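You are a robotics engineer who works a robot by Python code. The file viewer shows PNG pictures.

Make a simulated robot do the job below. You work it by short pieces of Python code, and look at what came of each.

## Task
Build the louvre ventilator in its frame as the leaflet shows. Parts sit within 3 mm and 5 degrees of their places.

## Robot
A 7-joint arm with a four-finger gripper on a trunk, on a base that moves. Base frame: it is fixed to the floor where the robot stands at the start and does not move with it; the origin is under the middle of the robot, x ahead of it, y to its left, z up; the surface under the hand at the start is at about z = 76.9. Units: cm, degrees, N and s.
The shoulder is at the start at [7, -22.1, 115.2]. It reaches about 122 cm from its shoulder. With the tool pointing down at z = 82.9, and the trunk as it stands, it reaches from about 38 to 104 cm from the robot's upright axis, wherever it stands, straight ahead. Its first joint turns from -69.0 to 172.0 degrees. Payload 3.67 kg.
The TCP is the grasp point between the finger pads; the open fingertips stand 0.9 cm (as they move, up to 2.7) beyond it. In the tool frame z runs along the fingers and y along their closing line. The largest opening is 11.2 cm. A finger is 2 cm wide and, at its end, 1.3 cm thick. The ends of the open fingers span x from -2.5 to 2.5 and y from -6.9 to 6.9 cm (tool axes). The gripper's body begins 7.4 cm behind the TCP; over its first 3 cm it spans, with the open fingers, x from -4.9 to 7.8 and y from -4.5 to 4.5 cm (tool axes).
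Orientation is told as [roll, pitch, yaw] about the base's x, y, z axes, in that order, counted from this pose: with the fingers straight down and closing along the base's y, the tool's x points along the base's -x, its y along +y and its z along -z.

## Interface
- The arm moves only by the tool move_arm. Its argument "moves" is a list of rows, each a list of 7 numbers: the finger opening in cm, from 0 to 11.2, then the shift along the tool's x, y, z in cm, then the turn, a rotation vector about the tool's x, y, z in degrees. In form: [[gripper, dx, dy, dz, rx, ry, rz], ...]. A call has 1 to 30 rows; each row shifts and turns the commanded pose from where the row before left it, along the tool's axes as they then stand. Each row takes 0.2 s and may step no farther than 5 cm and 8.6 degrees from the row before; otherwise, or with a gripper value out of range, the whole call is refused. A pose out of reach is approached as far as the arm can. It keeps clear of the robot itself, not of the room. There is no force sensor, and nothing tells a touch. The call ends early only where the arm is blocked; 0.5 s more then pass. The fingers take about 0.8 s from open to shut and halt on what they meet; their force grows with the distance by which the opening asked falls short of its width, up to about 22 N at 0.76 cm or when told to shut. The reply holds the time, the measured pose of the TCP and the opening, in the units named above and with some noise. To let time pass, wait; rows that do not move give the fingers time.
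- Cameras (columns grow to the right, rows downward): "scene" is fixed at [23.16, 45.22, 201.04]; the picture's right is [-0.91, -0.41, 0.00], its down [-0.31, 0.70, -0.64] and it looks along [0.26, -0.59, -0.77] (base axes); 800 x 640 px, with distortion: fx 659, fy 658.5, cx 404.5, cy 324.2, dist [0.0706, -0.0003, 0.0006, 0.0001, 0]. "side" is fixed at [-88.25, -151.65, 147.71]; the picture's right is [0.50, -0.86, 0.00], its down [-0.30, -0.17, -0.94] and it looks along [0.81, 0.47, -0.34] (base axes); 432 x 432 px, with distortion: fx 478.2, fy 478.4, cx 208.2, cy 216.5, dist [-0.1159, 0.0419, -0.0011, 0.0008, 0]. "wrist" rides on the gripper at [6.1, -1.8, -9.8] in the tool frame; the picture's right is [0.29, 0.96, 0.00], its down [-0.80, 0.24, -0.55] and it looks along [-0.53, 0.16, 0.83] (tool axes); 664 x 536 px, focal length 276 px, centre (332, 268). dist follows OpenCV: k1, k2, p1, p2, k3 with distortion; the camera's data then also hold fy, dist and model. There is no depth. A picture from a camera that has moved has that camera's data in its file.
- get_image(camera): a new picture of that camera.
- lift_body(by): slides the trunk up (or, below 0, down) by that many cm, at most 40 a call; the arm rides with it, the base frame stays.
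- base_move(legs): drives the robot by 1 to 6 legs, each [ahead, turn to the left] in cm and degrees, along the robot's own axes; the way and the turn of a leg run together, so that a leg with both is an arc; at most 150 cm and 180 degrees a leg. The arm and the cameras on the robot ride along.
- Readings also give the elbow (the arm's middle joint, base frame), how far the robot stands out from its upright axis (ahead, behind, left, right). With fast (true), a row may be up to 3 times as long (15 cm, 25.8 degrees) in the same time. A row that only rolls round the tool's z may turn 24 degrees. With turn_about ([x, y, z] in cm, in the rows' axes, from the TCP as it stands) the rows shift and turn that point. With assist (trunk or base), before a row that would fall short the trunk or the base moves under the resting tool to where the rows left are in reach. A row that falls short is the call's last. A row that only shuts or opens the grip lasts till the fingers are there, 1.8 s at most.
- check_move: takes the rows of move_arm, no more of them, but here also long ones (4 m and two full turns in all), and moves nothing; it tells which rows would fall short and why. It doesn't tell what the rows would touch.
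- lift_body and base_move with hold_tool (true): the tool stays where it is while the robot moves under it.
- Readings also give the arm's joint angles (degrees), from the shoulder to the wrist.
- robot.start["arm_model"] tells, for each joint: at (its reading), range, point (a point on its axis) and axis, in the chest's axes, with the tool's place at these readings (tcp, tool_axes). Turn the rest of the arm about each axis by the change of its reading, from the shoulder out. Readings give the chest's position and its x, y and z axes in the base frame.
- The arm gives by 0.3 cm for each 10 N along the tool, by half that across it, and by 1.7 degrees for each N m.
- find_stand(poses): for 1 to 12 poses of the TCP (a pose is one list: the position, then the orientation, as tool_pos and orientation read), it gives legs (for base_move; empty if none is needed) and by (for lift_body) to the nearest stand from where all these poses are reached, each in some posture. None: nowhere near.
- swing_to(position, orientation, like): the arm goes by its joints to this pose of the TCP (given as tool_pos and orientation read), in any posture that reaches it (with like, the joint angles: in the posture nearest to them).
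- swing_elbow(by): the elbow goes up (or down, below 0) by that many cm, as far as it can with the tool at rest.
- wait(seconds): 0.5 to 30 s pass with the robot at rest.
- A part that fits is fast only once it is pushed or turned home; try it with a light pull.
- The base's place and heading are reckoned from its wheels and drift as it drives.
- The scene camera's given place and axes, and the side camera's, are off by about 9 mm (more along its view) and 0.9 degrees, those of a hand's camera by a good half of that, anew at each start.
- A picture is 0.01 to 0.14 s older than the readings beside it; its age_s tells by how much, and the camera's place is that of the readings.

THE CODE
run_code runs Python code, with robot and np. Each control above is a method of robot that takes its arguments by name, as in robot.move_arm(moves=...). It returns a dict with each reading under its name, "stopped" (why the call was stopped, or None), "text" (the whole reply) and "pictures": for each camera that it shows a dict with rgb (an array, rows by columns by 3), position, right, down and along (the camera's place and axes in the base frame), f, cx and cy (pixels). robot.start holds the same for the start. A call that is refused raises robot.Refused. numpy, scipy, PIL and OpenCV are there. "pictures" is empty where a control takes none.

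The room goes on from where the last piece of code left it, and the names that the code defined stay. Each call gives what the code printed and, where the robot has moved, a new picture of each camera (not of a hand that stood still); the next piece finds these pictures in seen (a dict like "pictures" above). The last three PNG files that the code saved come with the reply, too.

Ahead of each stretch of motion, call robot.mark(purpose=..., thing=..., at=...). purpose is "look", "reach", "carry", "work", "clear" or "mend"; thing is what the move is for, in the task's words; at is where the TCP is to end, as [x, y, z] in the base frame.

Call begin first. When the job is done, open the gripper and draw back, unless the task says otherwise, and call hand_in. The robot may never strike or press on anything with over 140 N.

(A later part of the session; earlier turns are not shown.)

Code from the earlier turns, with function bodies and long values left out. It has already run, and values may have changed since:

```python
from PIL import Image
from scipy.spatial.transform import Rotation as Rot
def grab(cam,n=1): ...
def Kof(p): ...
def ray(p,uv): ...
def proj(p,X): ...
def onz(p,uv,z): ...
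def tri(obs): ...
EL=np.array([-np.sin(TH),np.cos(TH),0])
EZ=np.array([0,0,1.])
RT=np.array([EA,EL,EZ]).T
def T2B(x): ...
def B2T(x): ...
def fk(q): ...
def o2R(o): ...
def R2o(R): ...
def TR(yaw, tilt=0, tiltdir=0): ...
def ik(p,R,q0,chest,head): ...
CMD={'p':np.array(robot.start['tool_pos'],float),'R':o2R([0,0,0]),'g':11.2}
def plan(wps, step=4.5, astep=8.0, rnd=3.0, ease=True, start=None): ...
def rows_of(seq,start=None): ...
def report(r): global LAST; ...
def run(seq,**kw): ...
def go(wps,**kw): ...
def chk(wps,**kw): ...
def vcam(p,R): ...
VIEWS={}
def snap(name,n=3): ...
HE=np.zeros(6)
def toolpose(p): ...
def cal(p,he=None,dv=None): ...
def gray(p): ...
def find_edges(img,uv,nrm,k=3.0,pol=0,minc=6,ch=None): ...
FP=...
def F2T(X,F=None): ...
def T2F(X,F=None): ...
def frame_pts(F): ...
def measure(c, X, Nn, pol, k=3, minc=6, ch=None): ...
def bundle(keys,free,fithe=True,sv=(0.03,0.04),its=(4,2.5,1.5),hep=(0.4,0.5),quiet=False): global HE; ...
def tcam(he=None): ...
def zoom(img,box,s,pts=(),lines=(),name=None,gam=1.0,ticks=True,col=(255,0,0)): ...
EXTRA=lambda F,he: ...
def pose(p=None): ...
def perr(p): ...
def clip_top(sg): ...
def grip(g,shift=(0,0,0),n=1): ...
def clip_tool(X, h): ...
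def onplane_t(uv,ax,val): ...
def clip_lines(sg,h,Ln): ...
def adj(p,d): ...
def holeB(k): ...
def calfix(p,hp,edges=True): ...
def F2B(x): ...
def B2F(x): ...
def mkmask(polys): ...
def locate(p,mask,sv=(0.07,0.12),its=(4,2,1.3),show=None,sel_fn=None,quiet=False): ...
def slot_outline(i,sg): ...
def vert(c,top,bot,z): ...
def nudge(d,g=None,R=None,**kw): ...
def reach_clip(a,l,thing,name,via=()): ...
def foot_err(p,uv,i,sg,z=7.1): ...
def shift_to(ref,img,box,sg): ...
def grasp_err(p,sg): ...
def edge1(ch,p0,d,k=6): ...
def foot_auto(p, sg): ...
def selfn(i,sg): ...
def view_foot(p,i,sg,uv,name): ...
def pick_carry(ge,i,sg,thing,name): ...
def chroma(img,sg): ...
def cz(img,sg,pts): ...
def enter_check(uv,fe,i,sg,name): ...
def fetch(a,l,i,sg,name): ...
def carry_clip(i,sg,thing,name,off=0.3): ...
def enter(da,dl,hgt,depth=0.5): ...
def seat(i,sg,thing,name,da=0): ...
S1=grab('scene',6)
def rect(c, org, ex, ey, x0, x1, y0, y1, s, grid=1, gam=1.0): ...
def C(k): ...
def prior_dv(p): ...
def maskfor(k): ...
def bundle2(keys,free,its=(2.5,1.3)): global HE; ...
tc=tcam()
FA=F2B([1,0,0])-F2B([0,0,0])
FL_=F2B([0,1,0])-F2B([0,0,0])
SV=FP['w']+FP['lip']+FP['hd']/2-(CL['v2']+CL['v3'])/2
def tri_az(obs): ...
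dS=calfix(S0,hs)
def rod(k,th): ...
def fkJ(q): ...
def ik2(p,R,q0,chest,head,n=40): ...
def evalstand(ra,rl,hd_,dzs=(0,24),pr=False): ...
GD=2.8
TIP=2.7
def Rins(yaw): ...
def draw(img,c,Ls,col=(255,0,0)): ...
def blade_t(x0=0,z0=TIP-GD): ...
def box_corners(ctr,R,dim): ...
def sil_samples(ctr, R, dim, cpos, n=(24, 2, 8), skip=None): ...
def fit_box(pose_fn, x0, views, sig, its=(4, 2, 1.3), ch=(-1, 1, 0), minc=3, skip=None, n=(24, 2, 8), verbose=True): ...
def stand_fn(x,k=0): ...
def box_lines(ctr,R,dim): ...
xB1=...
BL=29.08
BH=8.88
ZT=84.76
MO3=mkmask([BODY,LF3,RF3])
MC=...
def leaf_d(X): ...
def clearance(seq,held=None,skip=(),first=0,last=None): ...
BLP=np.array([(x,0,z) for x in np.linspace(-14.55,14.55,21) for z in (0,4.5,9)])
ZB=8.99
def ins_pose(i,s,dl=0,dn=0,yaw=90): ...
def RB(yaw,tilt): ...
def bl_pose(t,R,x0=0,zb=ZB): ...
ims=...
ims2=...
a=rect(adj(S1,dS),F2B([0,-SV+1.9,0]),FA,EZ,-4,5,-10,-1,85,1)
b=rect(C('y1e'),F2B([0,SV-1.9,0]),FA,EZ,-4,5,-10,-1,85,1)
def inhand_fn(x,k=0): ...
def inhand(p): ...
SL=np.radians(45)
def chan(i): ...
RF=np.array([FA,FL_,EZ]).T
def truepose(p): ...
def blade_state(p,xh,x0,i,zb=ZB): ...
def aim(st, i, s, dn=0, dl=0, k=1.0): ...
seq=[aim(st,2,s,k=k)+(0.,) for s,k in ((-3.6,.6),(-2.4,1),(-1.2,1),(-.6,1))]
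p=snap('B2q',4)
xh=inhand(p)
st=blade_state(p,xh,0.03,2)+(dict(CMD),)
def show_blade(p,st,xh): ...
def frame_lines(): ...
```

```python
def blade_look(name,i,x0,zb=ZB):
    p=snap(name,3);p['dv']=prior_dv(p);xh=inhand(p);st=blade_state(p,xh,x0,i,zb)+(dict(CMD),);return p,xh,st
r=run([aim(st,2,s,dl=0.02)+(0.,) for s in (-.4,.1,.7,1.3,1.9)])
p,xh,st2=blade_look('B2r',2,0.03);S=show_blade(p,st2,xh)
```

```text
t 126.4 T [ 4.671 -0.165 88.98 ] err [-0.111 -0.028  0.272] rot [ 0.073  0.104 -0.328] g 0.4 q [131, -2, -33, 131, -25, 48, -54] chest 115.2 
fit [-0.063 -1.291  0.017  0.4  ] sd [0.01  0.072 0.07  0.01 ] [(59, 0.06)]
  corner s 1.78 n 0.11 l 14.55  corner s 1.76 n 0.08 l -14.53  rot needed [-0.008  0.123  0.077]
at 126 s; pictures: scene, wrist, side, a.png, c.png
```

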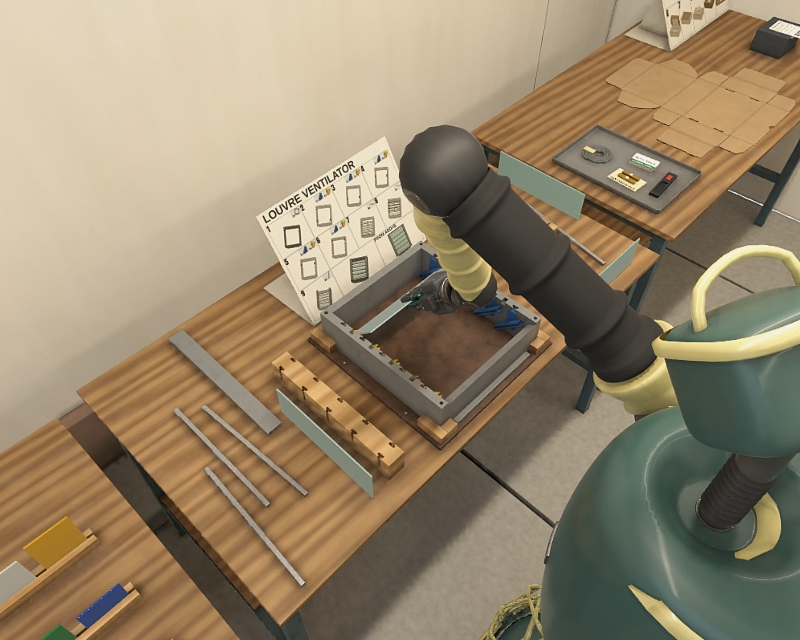

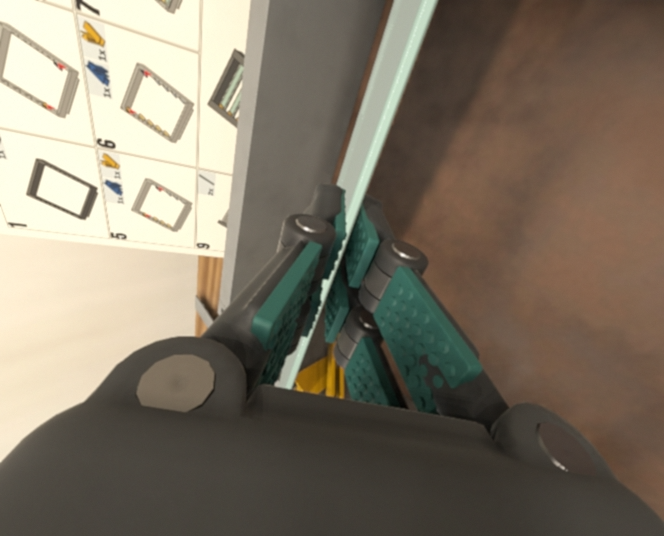

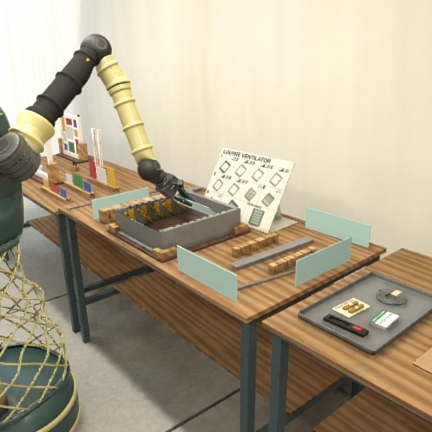

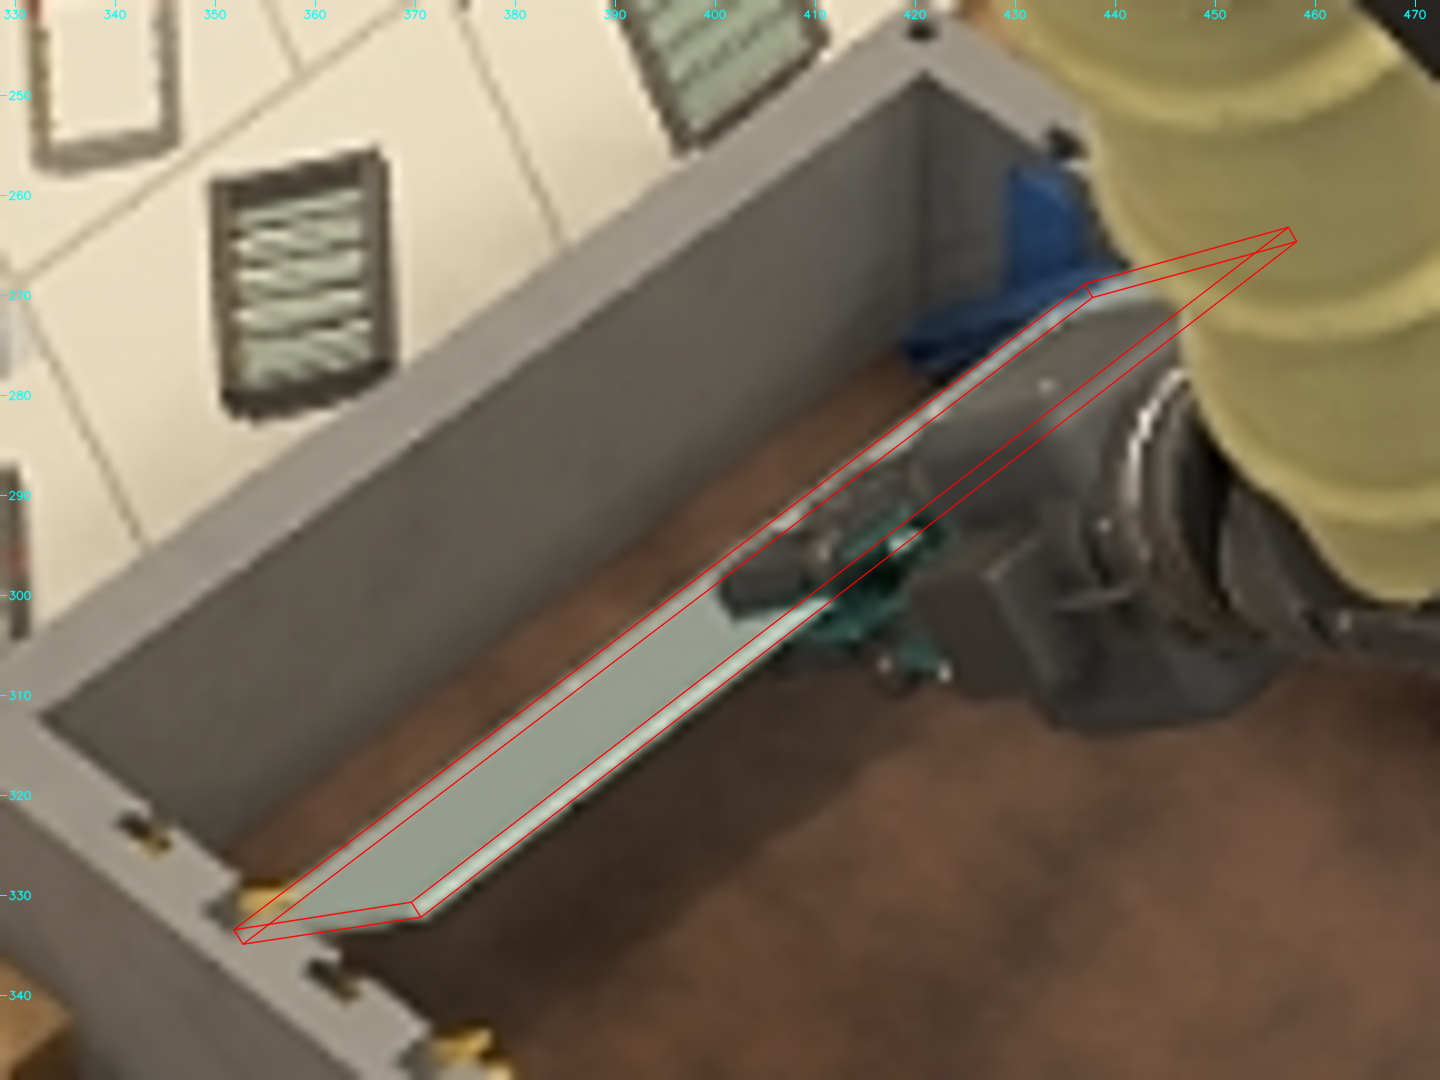

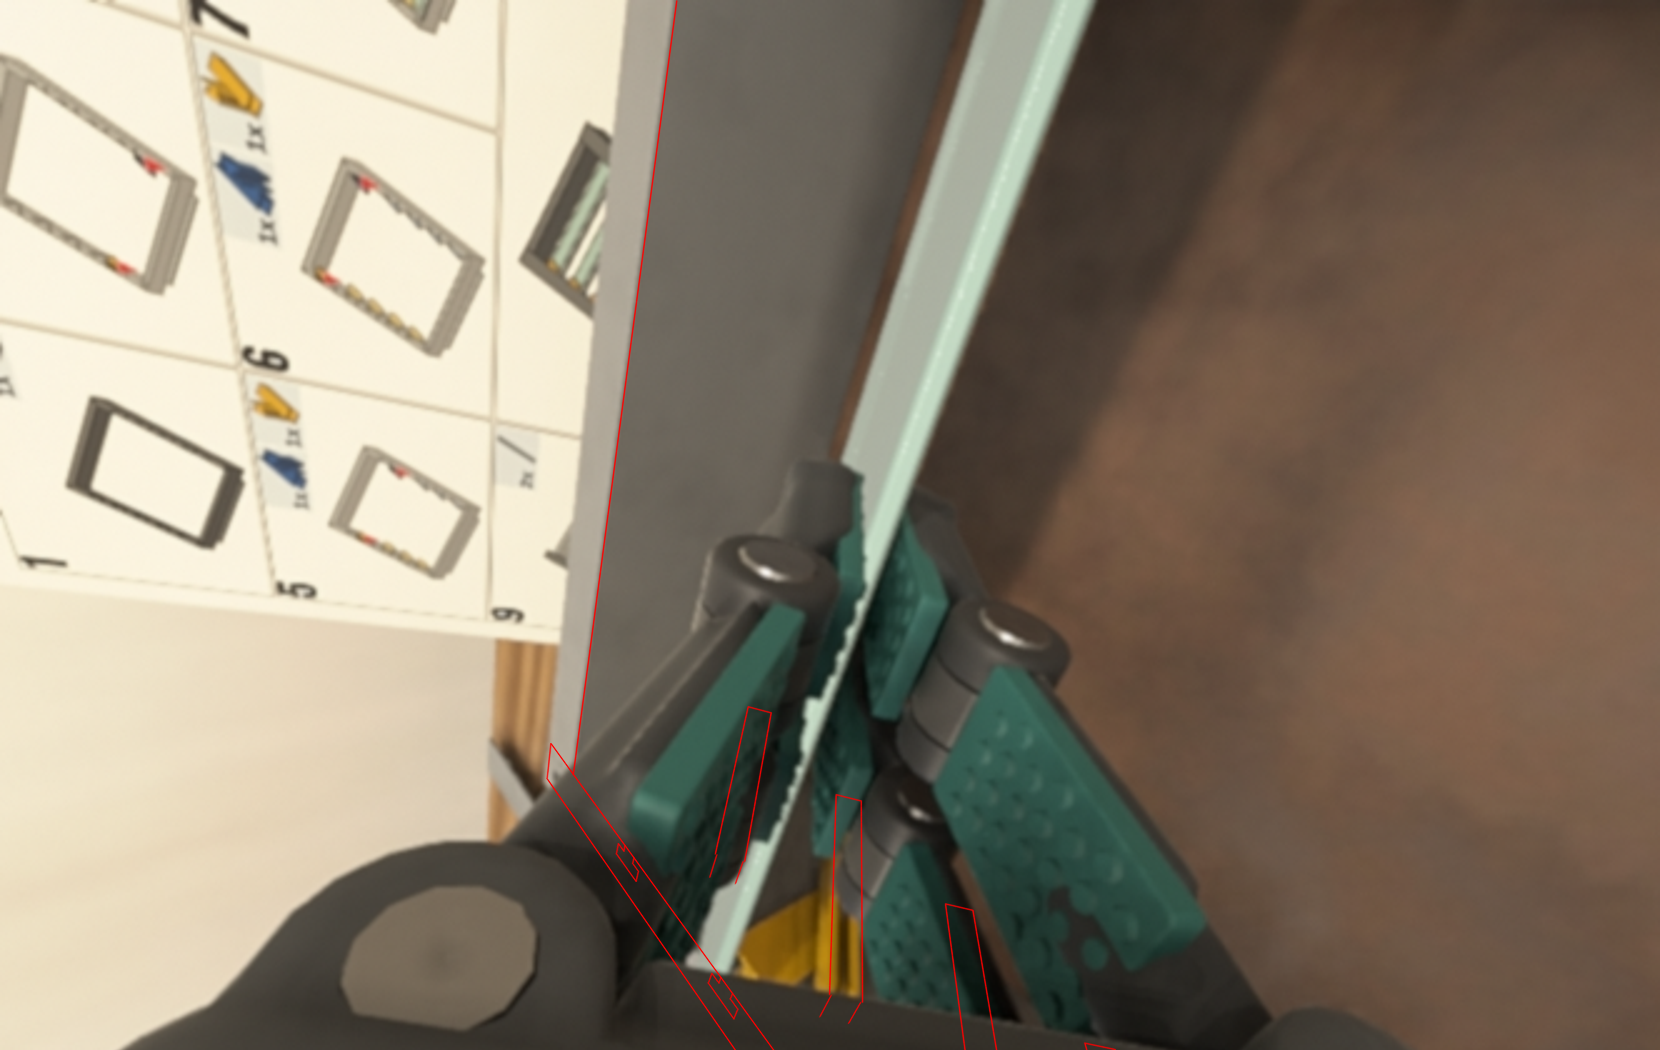

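```python
r=run([aim(st,2,s,dl=0.02,dn=-0.04)+(0.,) for s in (2.8,4.4,6.0,7.4,8.4,8.95)])
p,xh,st2=blade_look('B2s',2,0.03);S=show_blade(p,st2,xh)
```

```text
t 127.8 T [ 9.589 -0.218 83.98 ] err [-0.149 -0.105  0.285] rot [ 0.073  0.204 -0.228] g 0.4 q [124, 0, -31, 123, -23, 46, -54] chest 115.54 
fit [-0.06  -1.3   -0.037  0.4  ] sd [0.01  0.072 0.069 0.01 ] [(59, 0.03)]
  corner s 8.74 n 0.06 l 14.56  corner s 8.75 n 0.09 l -14.52  rot needed [ 0.034  0.184 -0.05 ]
at 128 s; pictures: scene, wrist, side, a.png, c.png
```

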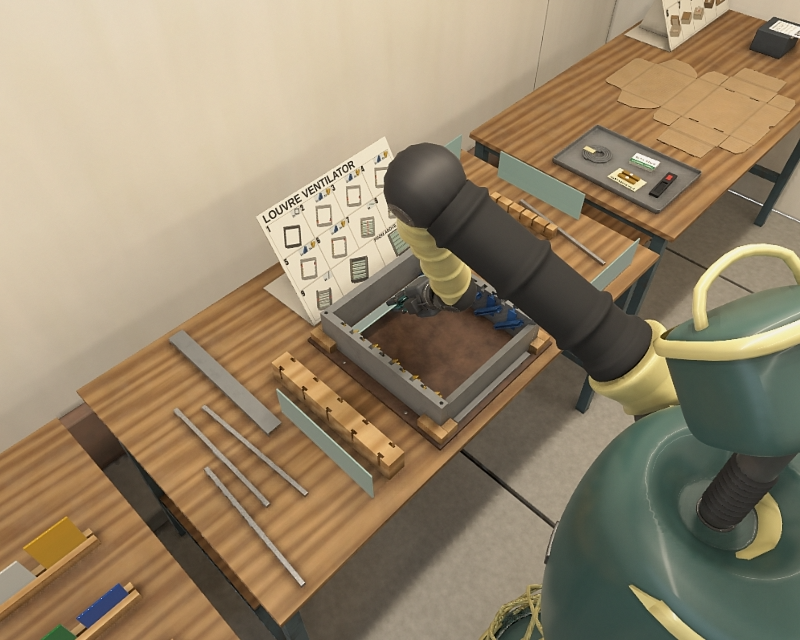

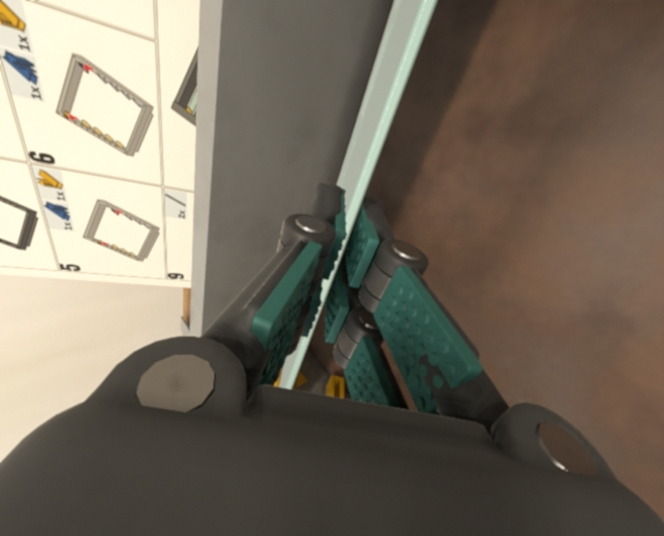

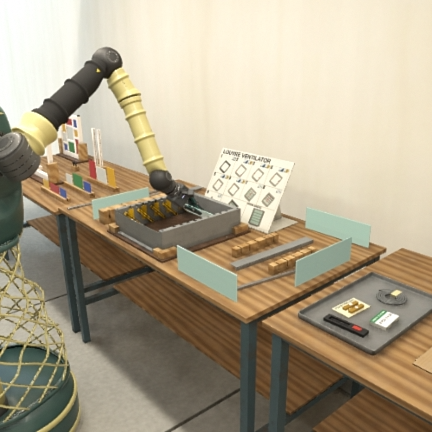

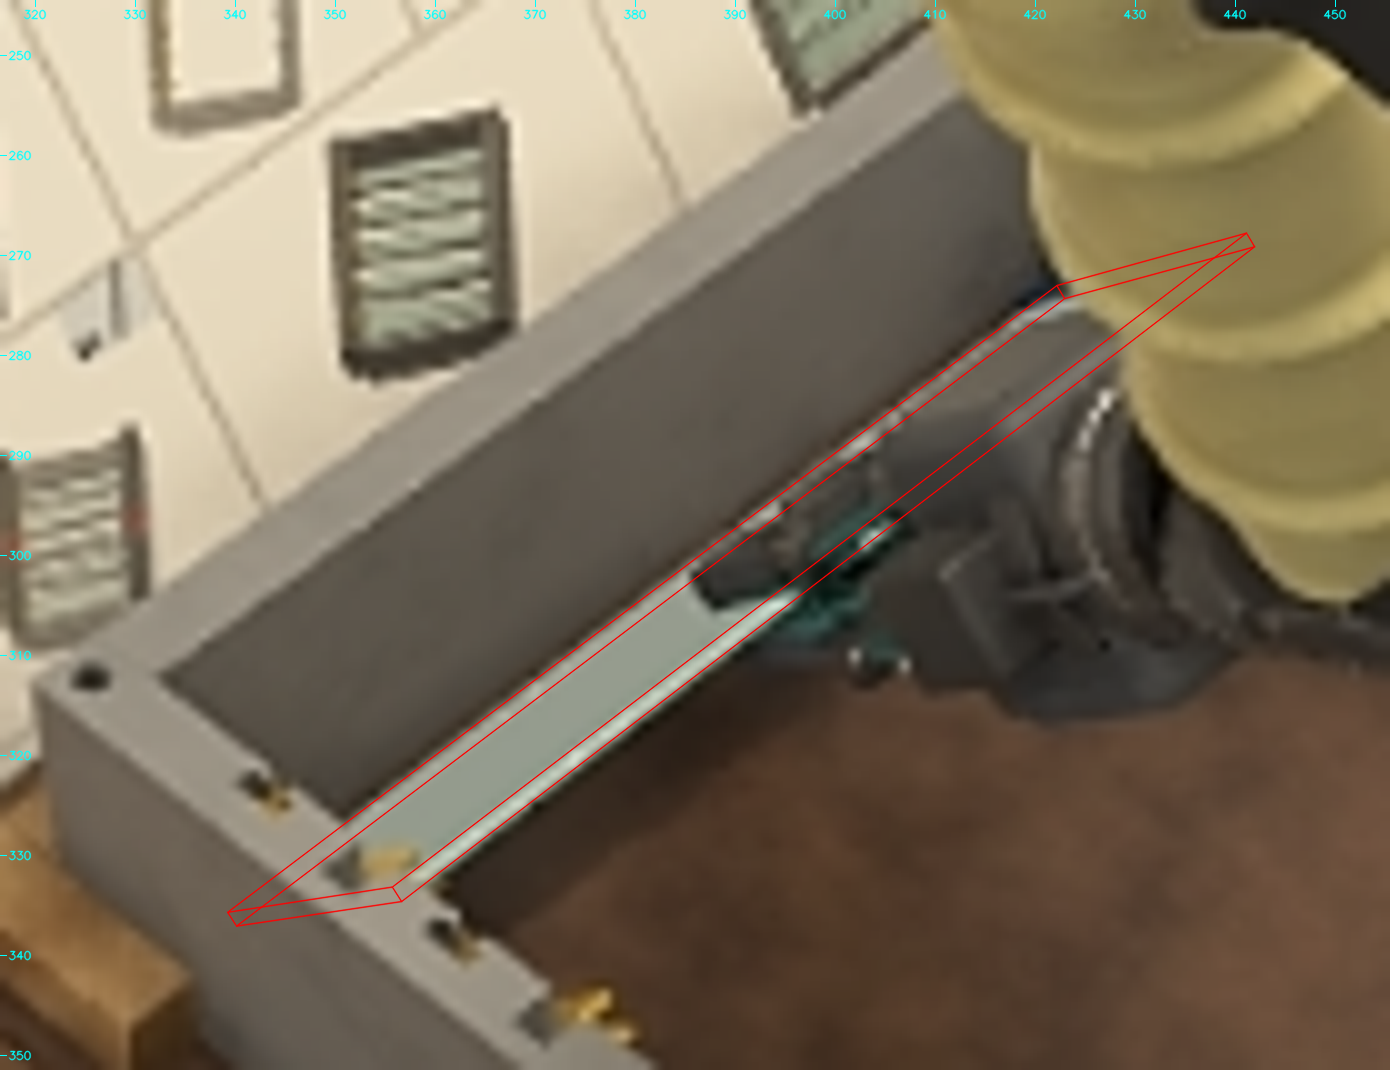

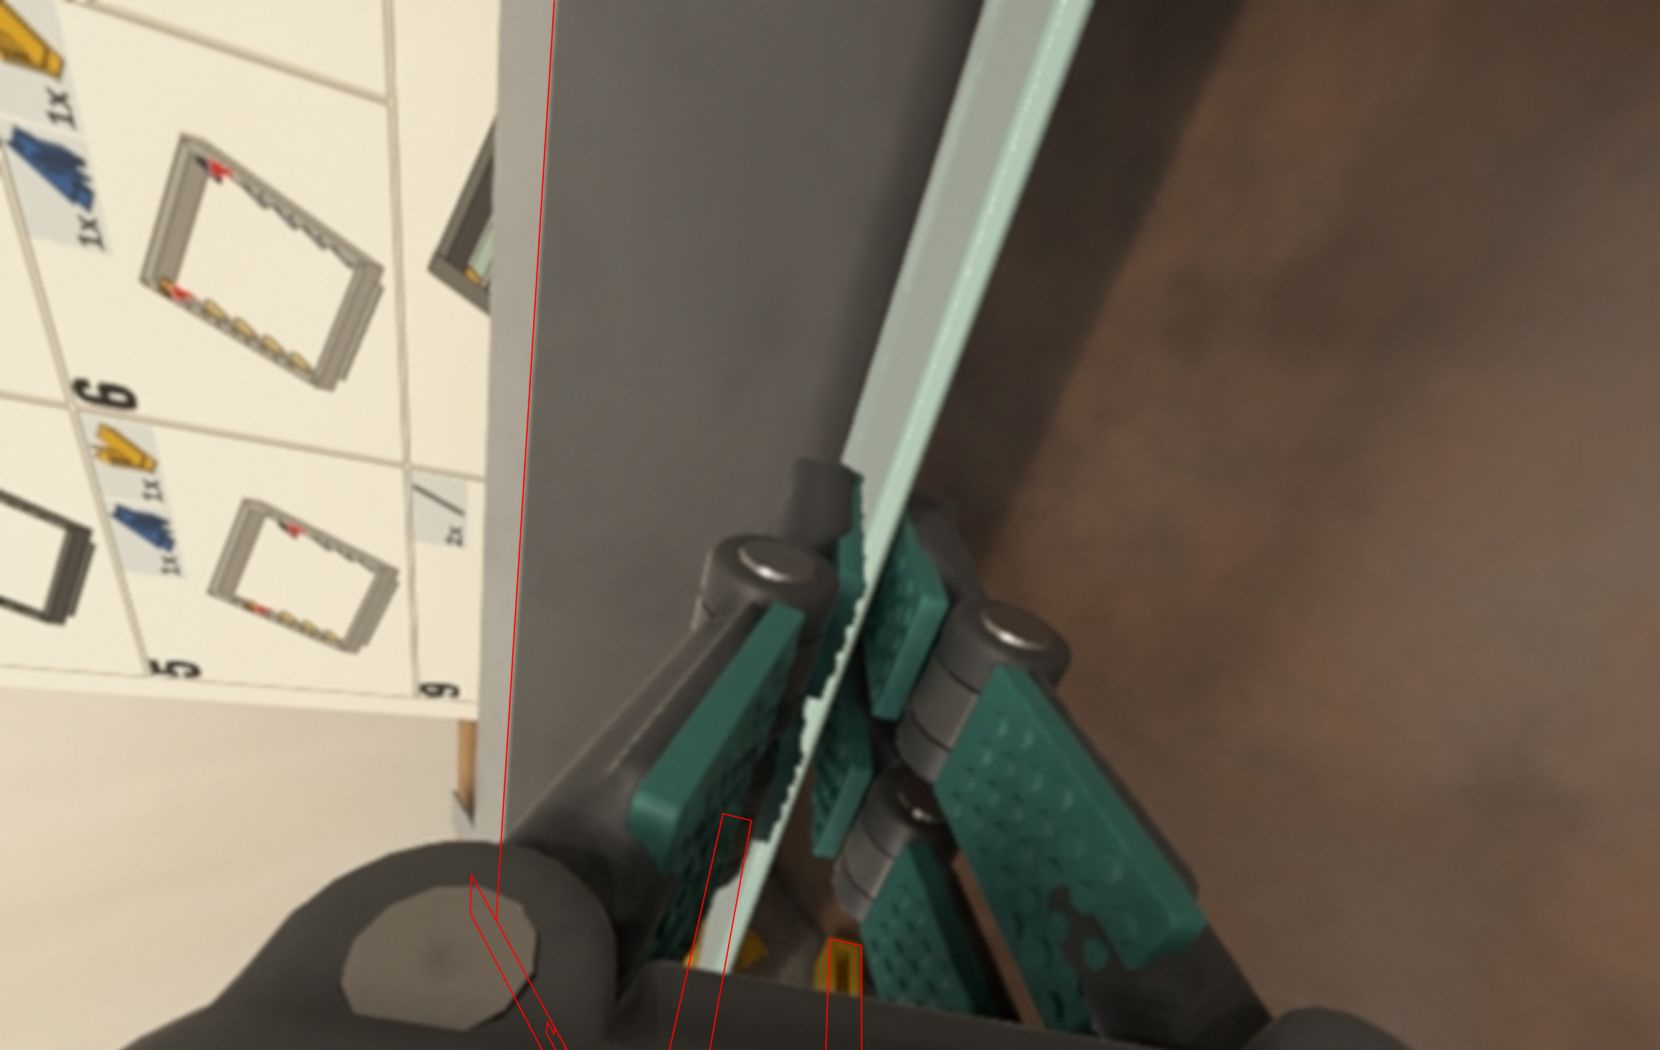

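```python
def back_out(dist=5.0): return CMD['p']-CMD['R'][:,2]*dist
robot.mark(purpose='clear',thing='glass blade',at=back_out().tolist())
r=grip(2.2)
p=snap('B2h',3);xh=inhand(p)
a=zoom(p['rgb'],(240,0,460,400),2.5)
tgt=T2B([xB1[0]+.05,xB1[1]-.03,ZT-GD+TIP-.08]);Rg=TR(xB1[2]+.1)
robot.mark(purpose='reach',thing='glass blade',at=tgt.tolist())
seq=plan([(back_out(6),CMD['R'],2.2,1.2),(T2B([2,10,94.5]),RB(62,26),3.0,3),(tgt+[0,0,8]-EL*2,Rg,3.6,3),(tgt+[0,0,2.4],Rg,3.6)],step=4.3)+[(tgt+[0,0,z],Rg,3.6) for z in (1.1,.35,0)]
print(len(seq),clearance(seq,first=3,last=-4))
r=run(seq)
p=snap('B1g',4);p['dv']=prior_dv(p);c=cal(p,HE,p['dv'])
im=draw(p['rgb'].copy(),c,box_lines(*stand_fn(xB1)))
Image.fromarray(np.hstack([a,zoom(im,(240,0,460,400),2.5)])).save('a.png')
S=grab('scene',6);zoom(S['rgb'],(315,235,480,360),9,name='b.png')
```

```text
t 128.7 T [ 9.678 -0.228 83.72 ] err [-0.061 -0.115  0.025] rot [ 0.173  0.205 -0.228] g 2.22 q [124, 0, -31, 123, -23, 47, -55] chest 115.3 
fit [ 0.017 -0.256 -0.057  0.4  ] sd [0.168 1.087 0.083 0.01 ] [(39, 0.04)]
20 {'frame': (1.5, 3), 'rack': (4.6, 15), 'B1': (1.6, 15)}
t 133.1 T [-4.215 36.601 84.73 ] err [-0.155 -0.031  0.15 ] rot [0.2 0.1 0. ] g 3.52 q [136, -15, 1, 112, 24, -25, 8] chest 115.31
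at 133 s; pictures: scene, wrist, side, a.png, b.png
```

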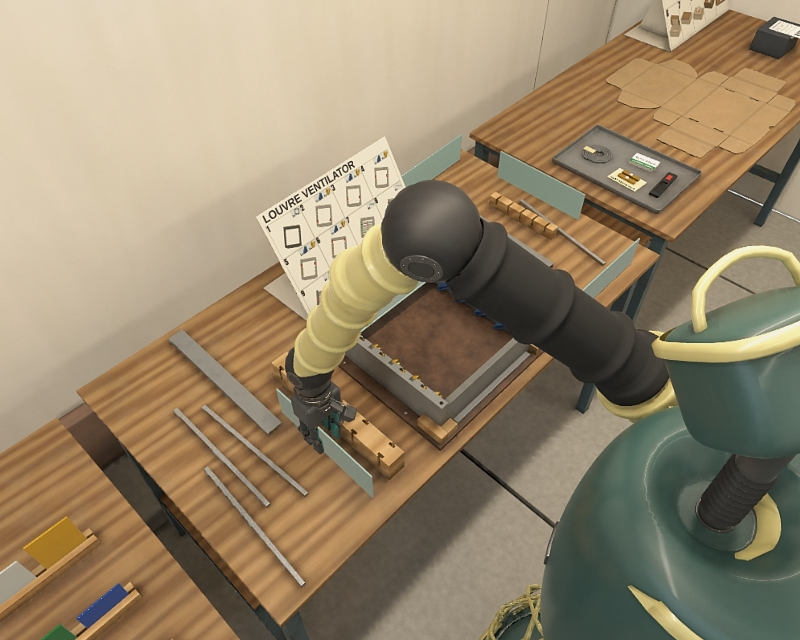

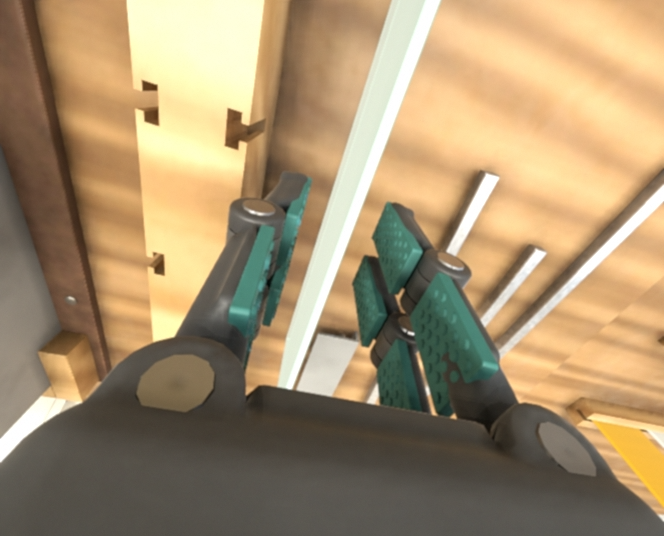

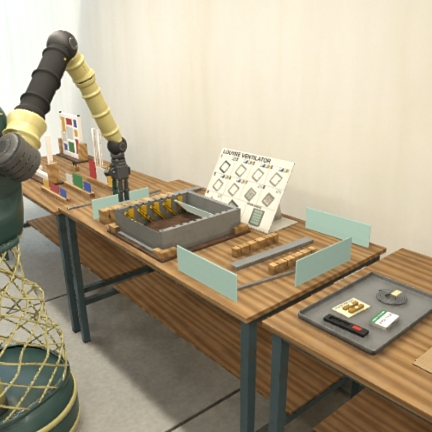

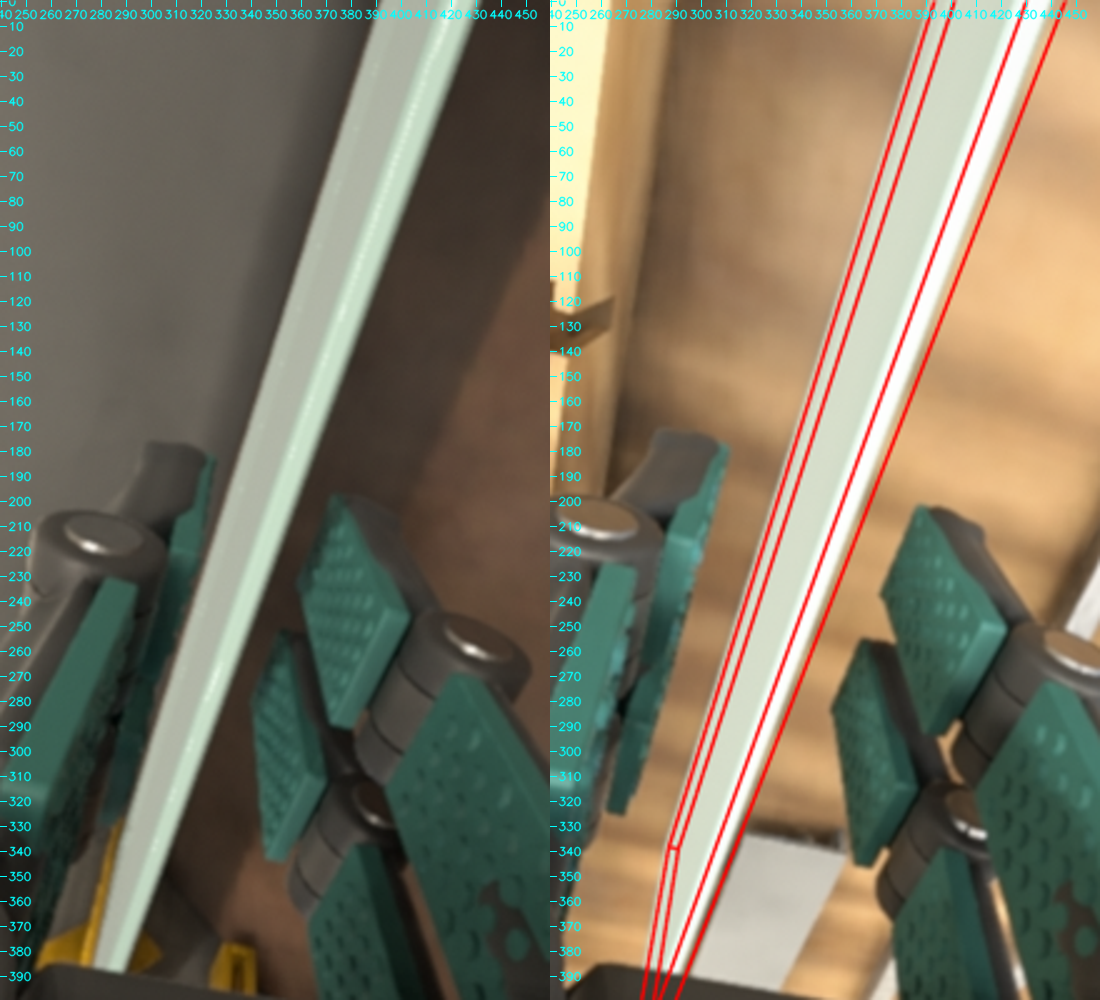

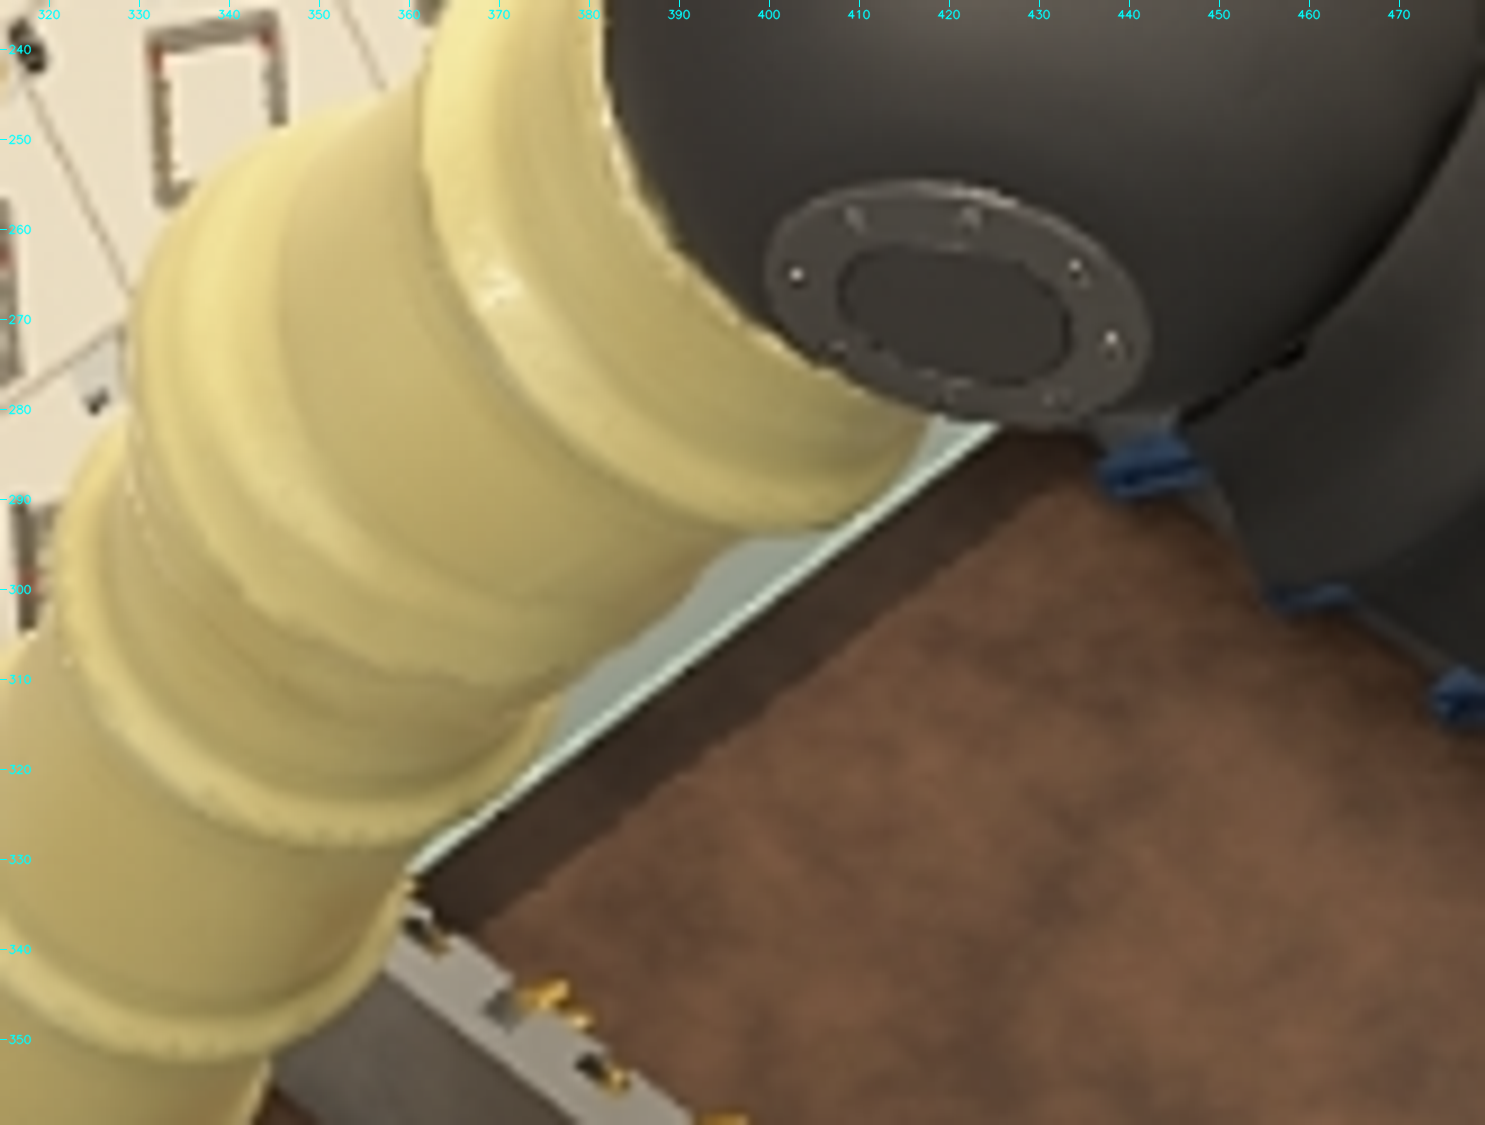

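```python
def blade_in_open(p,ztop):
    c=dict(tc);c['rgb']=p['rgb']
    fn=lambda x,k=0:(np.array([0,x[0],ztop+x[2]+BH/2]),rod([0,0,1],np.radians(x[1])),np.array([BL,.42,BH]))
    x,M=fit_box(fn,[0,0,0],[(c,MO3,1)],np.array([.5,2,.1]),its=(9,4,2),ch=(-.3,.3,1),n=(100,2,8));return x
p=VIEWS['B1g'];t,R=truepose(p);ztop=t[2]-ZT
x=blade_in_open(p,ztop);print(ztop,B2T(t))
da=xB1[0]-B2T(t)[0]
def close_blade(dx,x):
    # dx: shift along tool x; x: blade's y offset and yaw in the tool frame
    pn=CMD['p']+CMD['R']@[dx,x[0],0];Rn=CMD['R']@rod([0,0,1],np.radians(x[1]))
    return run([(pn,Rn,1.6),(pn,Rn,0.)])
r=close_blade(-da,x)
p=snap('B1c',3);p['dv']=prior_dv(p);t,R=truepose(p);ctr,Rb,dim=stand_fn(xB1);gB=R.T@(T2B([xB1[0],xB1[1],ZT])-t);print('in tool',gB);inhand(p)
def trunk(by,**kw):
    r=robot.lift_body(by=by,**kw)
    if not kw.get('hold_tool'): CMD['p']=CMD['p']+[0,0,by]
    report(r);return r
robot.mark(purpose='carry',thing='glass blade',at=ins_pose(1,8.8)[0].tolist())
r=trunk(12)
```

```text
fit [-0.016  0.152  0.078] sd [0.005 0.021 0.03 ] [(154, 0.14)]
-0.05436240280963034 [-4.192 36.55  84.706]
t 133.7 T [-4.005 36.55  84.69 ] err [-0.027 -0.066  0.11 ] rot [0.2   0.1   0.052] g 0.41 q [136, -14, 1, 112, 24, -25, 8] chest 115.3 
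in tool [ 0.057  0.157 -0.092]
fit [-0.025 -0.863 -0.012  0.4  ] sd [0.01  0.072 0.072 0.01 ] [(59, 0.08)]
t 135.7 T [-4.124 36.644 96.76 ] err [-0.147  0.028  0.18 ] rot [0.2   0.1   0.152] g 0.41 q [136, -15, 1, 112, 25, -25, 8] chest 127.11
at 136 s; pictures: scene, wrist, side
```

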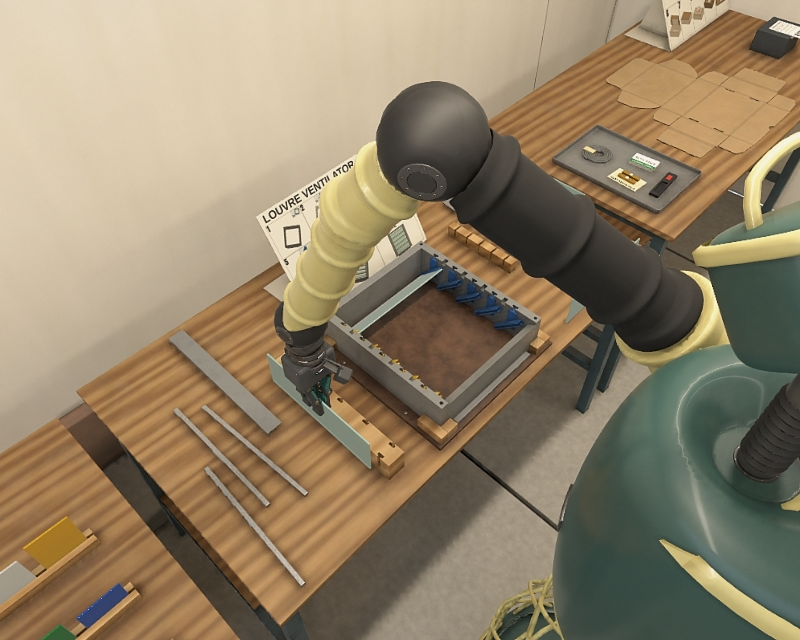

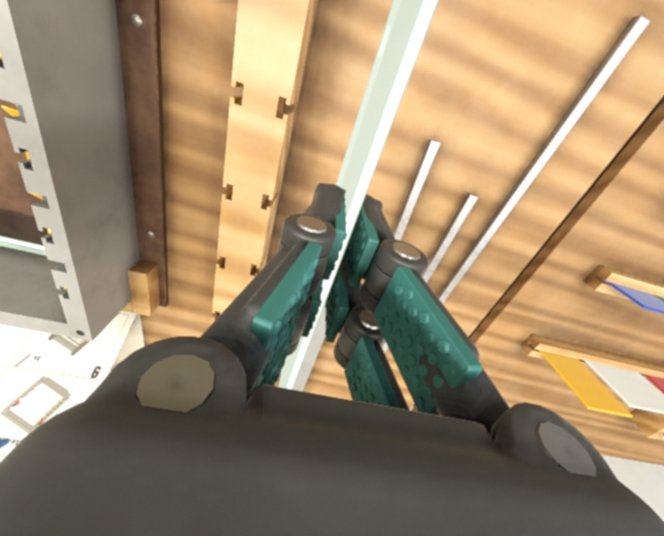

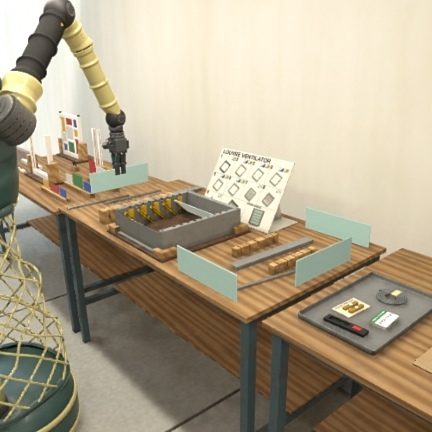

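```python
p=snap('B1l',4);S=grab('scene',8);cS=adj(S,dS)
t,R=locate(p,MC,sel_fn=lambda X:X[:,1]>0);xh=inhand(p)
ZB1=BH-0.06
fn=lambda x,k=0:(t+R@[x[0],xh[0]+x[1],ZB1-BH/2+x[2]],R@Rot.from_euler('x',xh[1]-.3,degrees=True).as_matrix(),np.array([BL,.4,BH]))
mS=np.zeros((640,800),bool);mS[300:418,283:352]=True;mS[385:412,283:300]=False
x,M=fit_box(fn,[0.05,0,0],[(cS,mS,1)],np.array([.3,.07,.07]),its=(2,1.3),n=(40,2,14))
def seated_fn(i):
    m,d=chan(i)
    return lambda x,k=0:(F2B(m+d*(x[0]-BH/2)+[0,x[1],0]+np.array([1,0,1])*.707*x[2]),Rins(90),np.array([BL,.4,BH]))
x5,M=fit_box(seated_fn(2),[8.7,0,-.05],[(cS,None,1)],np.array([.5,.1,.05]),its=(2,1.3),n=(40,2,0),skip=lambda u:abs(u[0])>.7)
zoom(S['rgb'],(255,240,470,480),5.5,(),[proj(cS,l) for l in box_lines(*fn(x))+box_lines(*seated_fn(2)(x5))],name='a.png')
```

```text
locate n 136 med 0.1 dv [-0.073  0.113 -0.088  0.145  0.026 -0.009] true-cmd [-0.094 -0.073  0.096] [0.21  0.193 0.119]
fit [-0.03  -0.961 -0.052  0.4  ] sd [0.01  0.073 0.077 0.01 ] [(59, 0.12)]
fit [-0.056  0.073  0.034] sd [0.044 0.024 0.063] [(78, 0.1)]
fit [ 8.563  0.    -0.052] sd [0.217 0.1   0.045] [(60, 0.06)]
at 136 s; pictures: a.png
```

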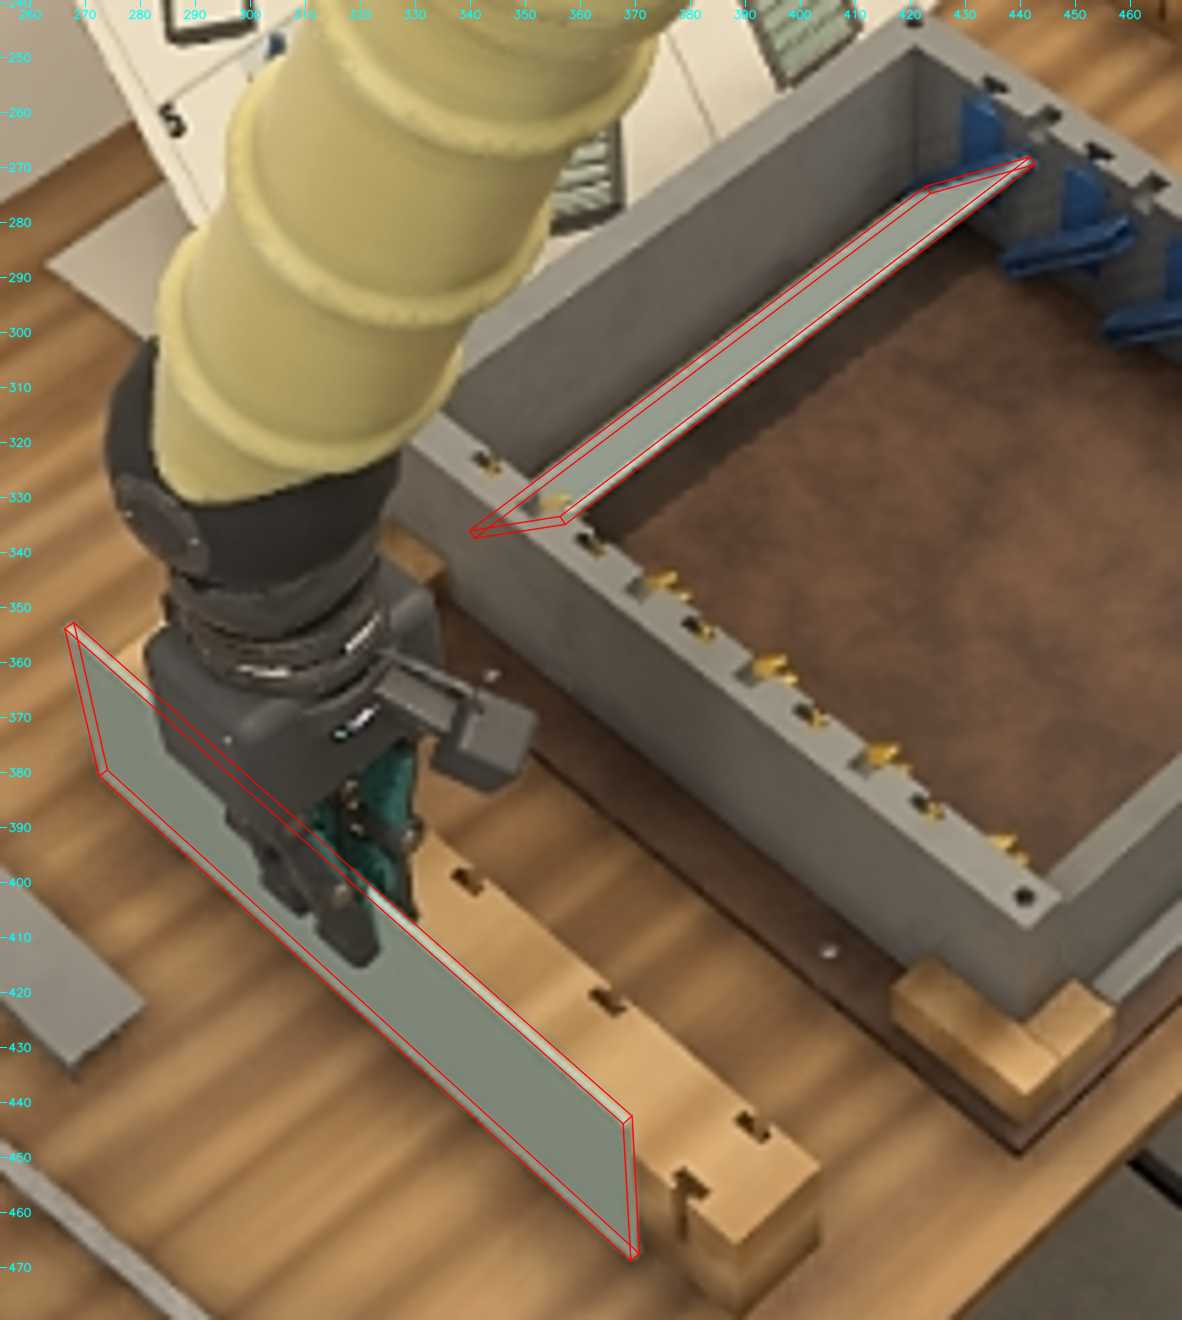

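```python
def pre_pose(i,s,zb,dn=0,sag=1.5,x0=0):
    m,d=chan(i);n=np.array([np.sin(SL),0,np.cos(SL)])
    R=TR(90+FP['yaw'],45+sag,FP['yaw']);b=np.array([x0,.16,zb])
    return F2B(m+d*s+n*dn)-R@b,R
pp,Ri=pre_pose(1,-3.7,ZB1);pv,_=pre_pose(1,-6.2,ZB1,.7)
seq=plan([(T2B([-4.5,27,98.8]),RB(18,4),0.,4),(T2B([-6,12,98.5]),RB(56,22),0.,4),(pv,Ri,0.,1.5),(pp,Ri,0.)],step=4)
print(len(seq),[float(np.round(B2T(p_+BLP@R_.T)[:,2].min(),1)) for p_,R_,g in seq]);print(robot.check_move(moves=rows_of(seq))['text'])
assert min(B2T(p_+BLP@R_.T)[:,2].min() for p_,R_,g in seq[:-1])>87.2
r=run(seq)
p,xh,st=blade_look('B1p',1,0.,ZB1);S=show_blade(p,st,xh)
```

```text
15 [88.0, 88.9, 89.4, 89.6, 89.5, 89.5, 89.7, 89.8, 89.6, 89.2, 88.9, 88.7, 88.6, 87.9, 86.5]
every row is in reach
t 139.3 T [-5.306 -0.398 92.81 ] err [-0.02  -0.07   0.164] rot [-0.201  0.299 -0.085] g 0.41 q [117, -5, -33, 140, -17, 66, -55] chest 127.26 
fit [-0.064 -1.35   0.023  0.4  ] sd [0.01  0.072 0.072 0.01 ] [(59, 0.06)]
  corner s -3.77 n -0.02 l 14.40  corner s -3.87 n 0.03 l -14.68  rot needed [ 0.207 -0.489  0.065]
at 139 s; pictures: scene, wrist, side, a.png, c.png
```

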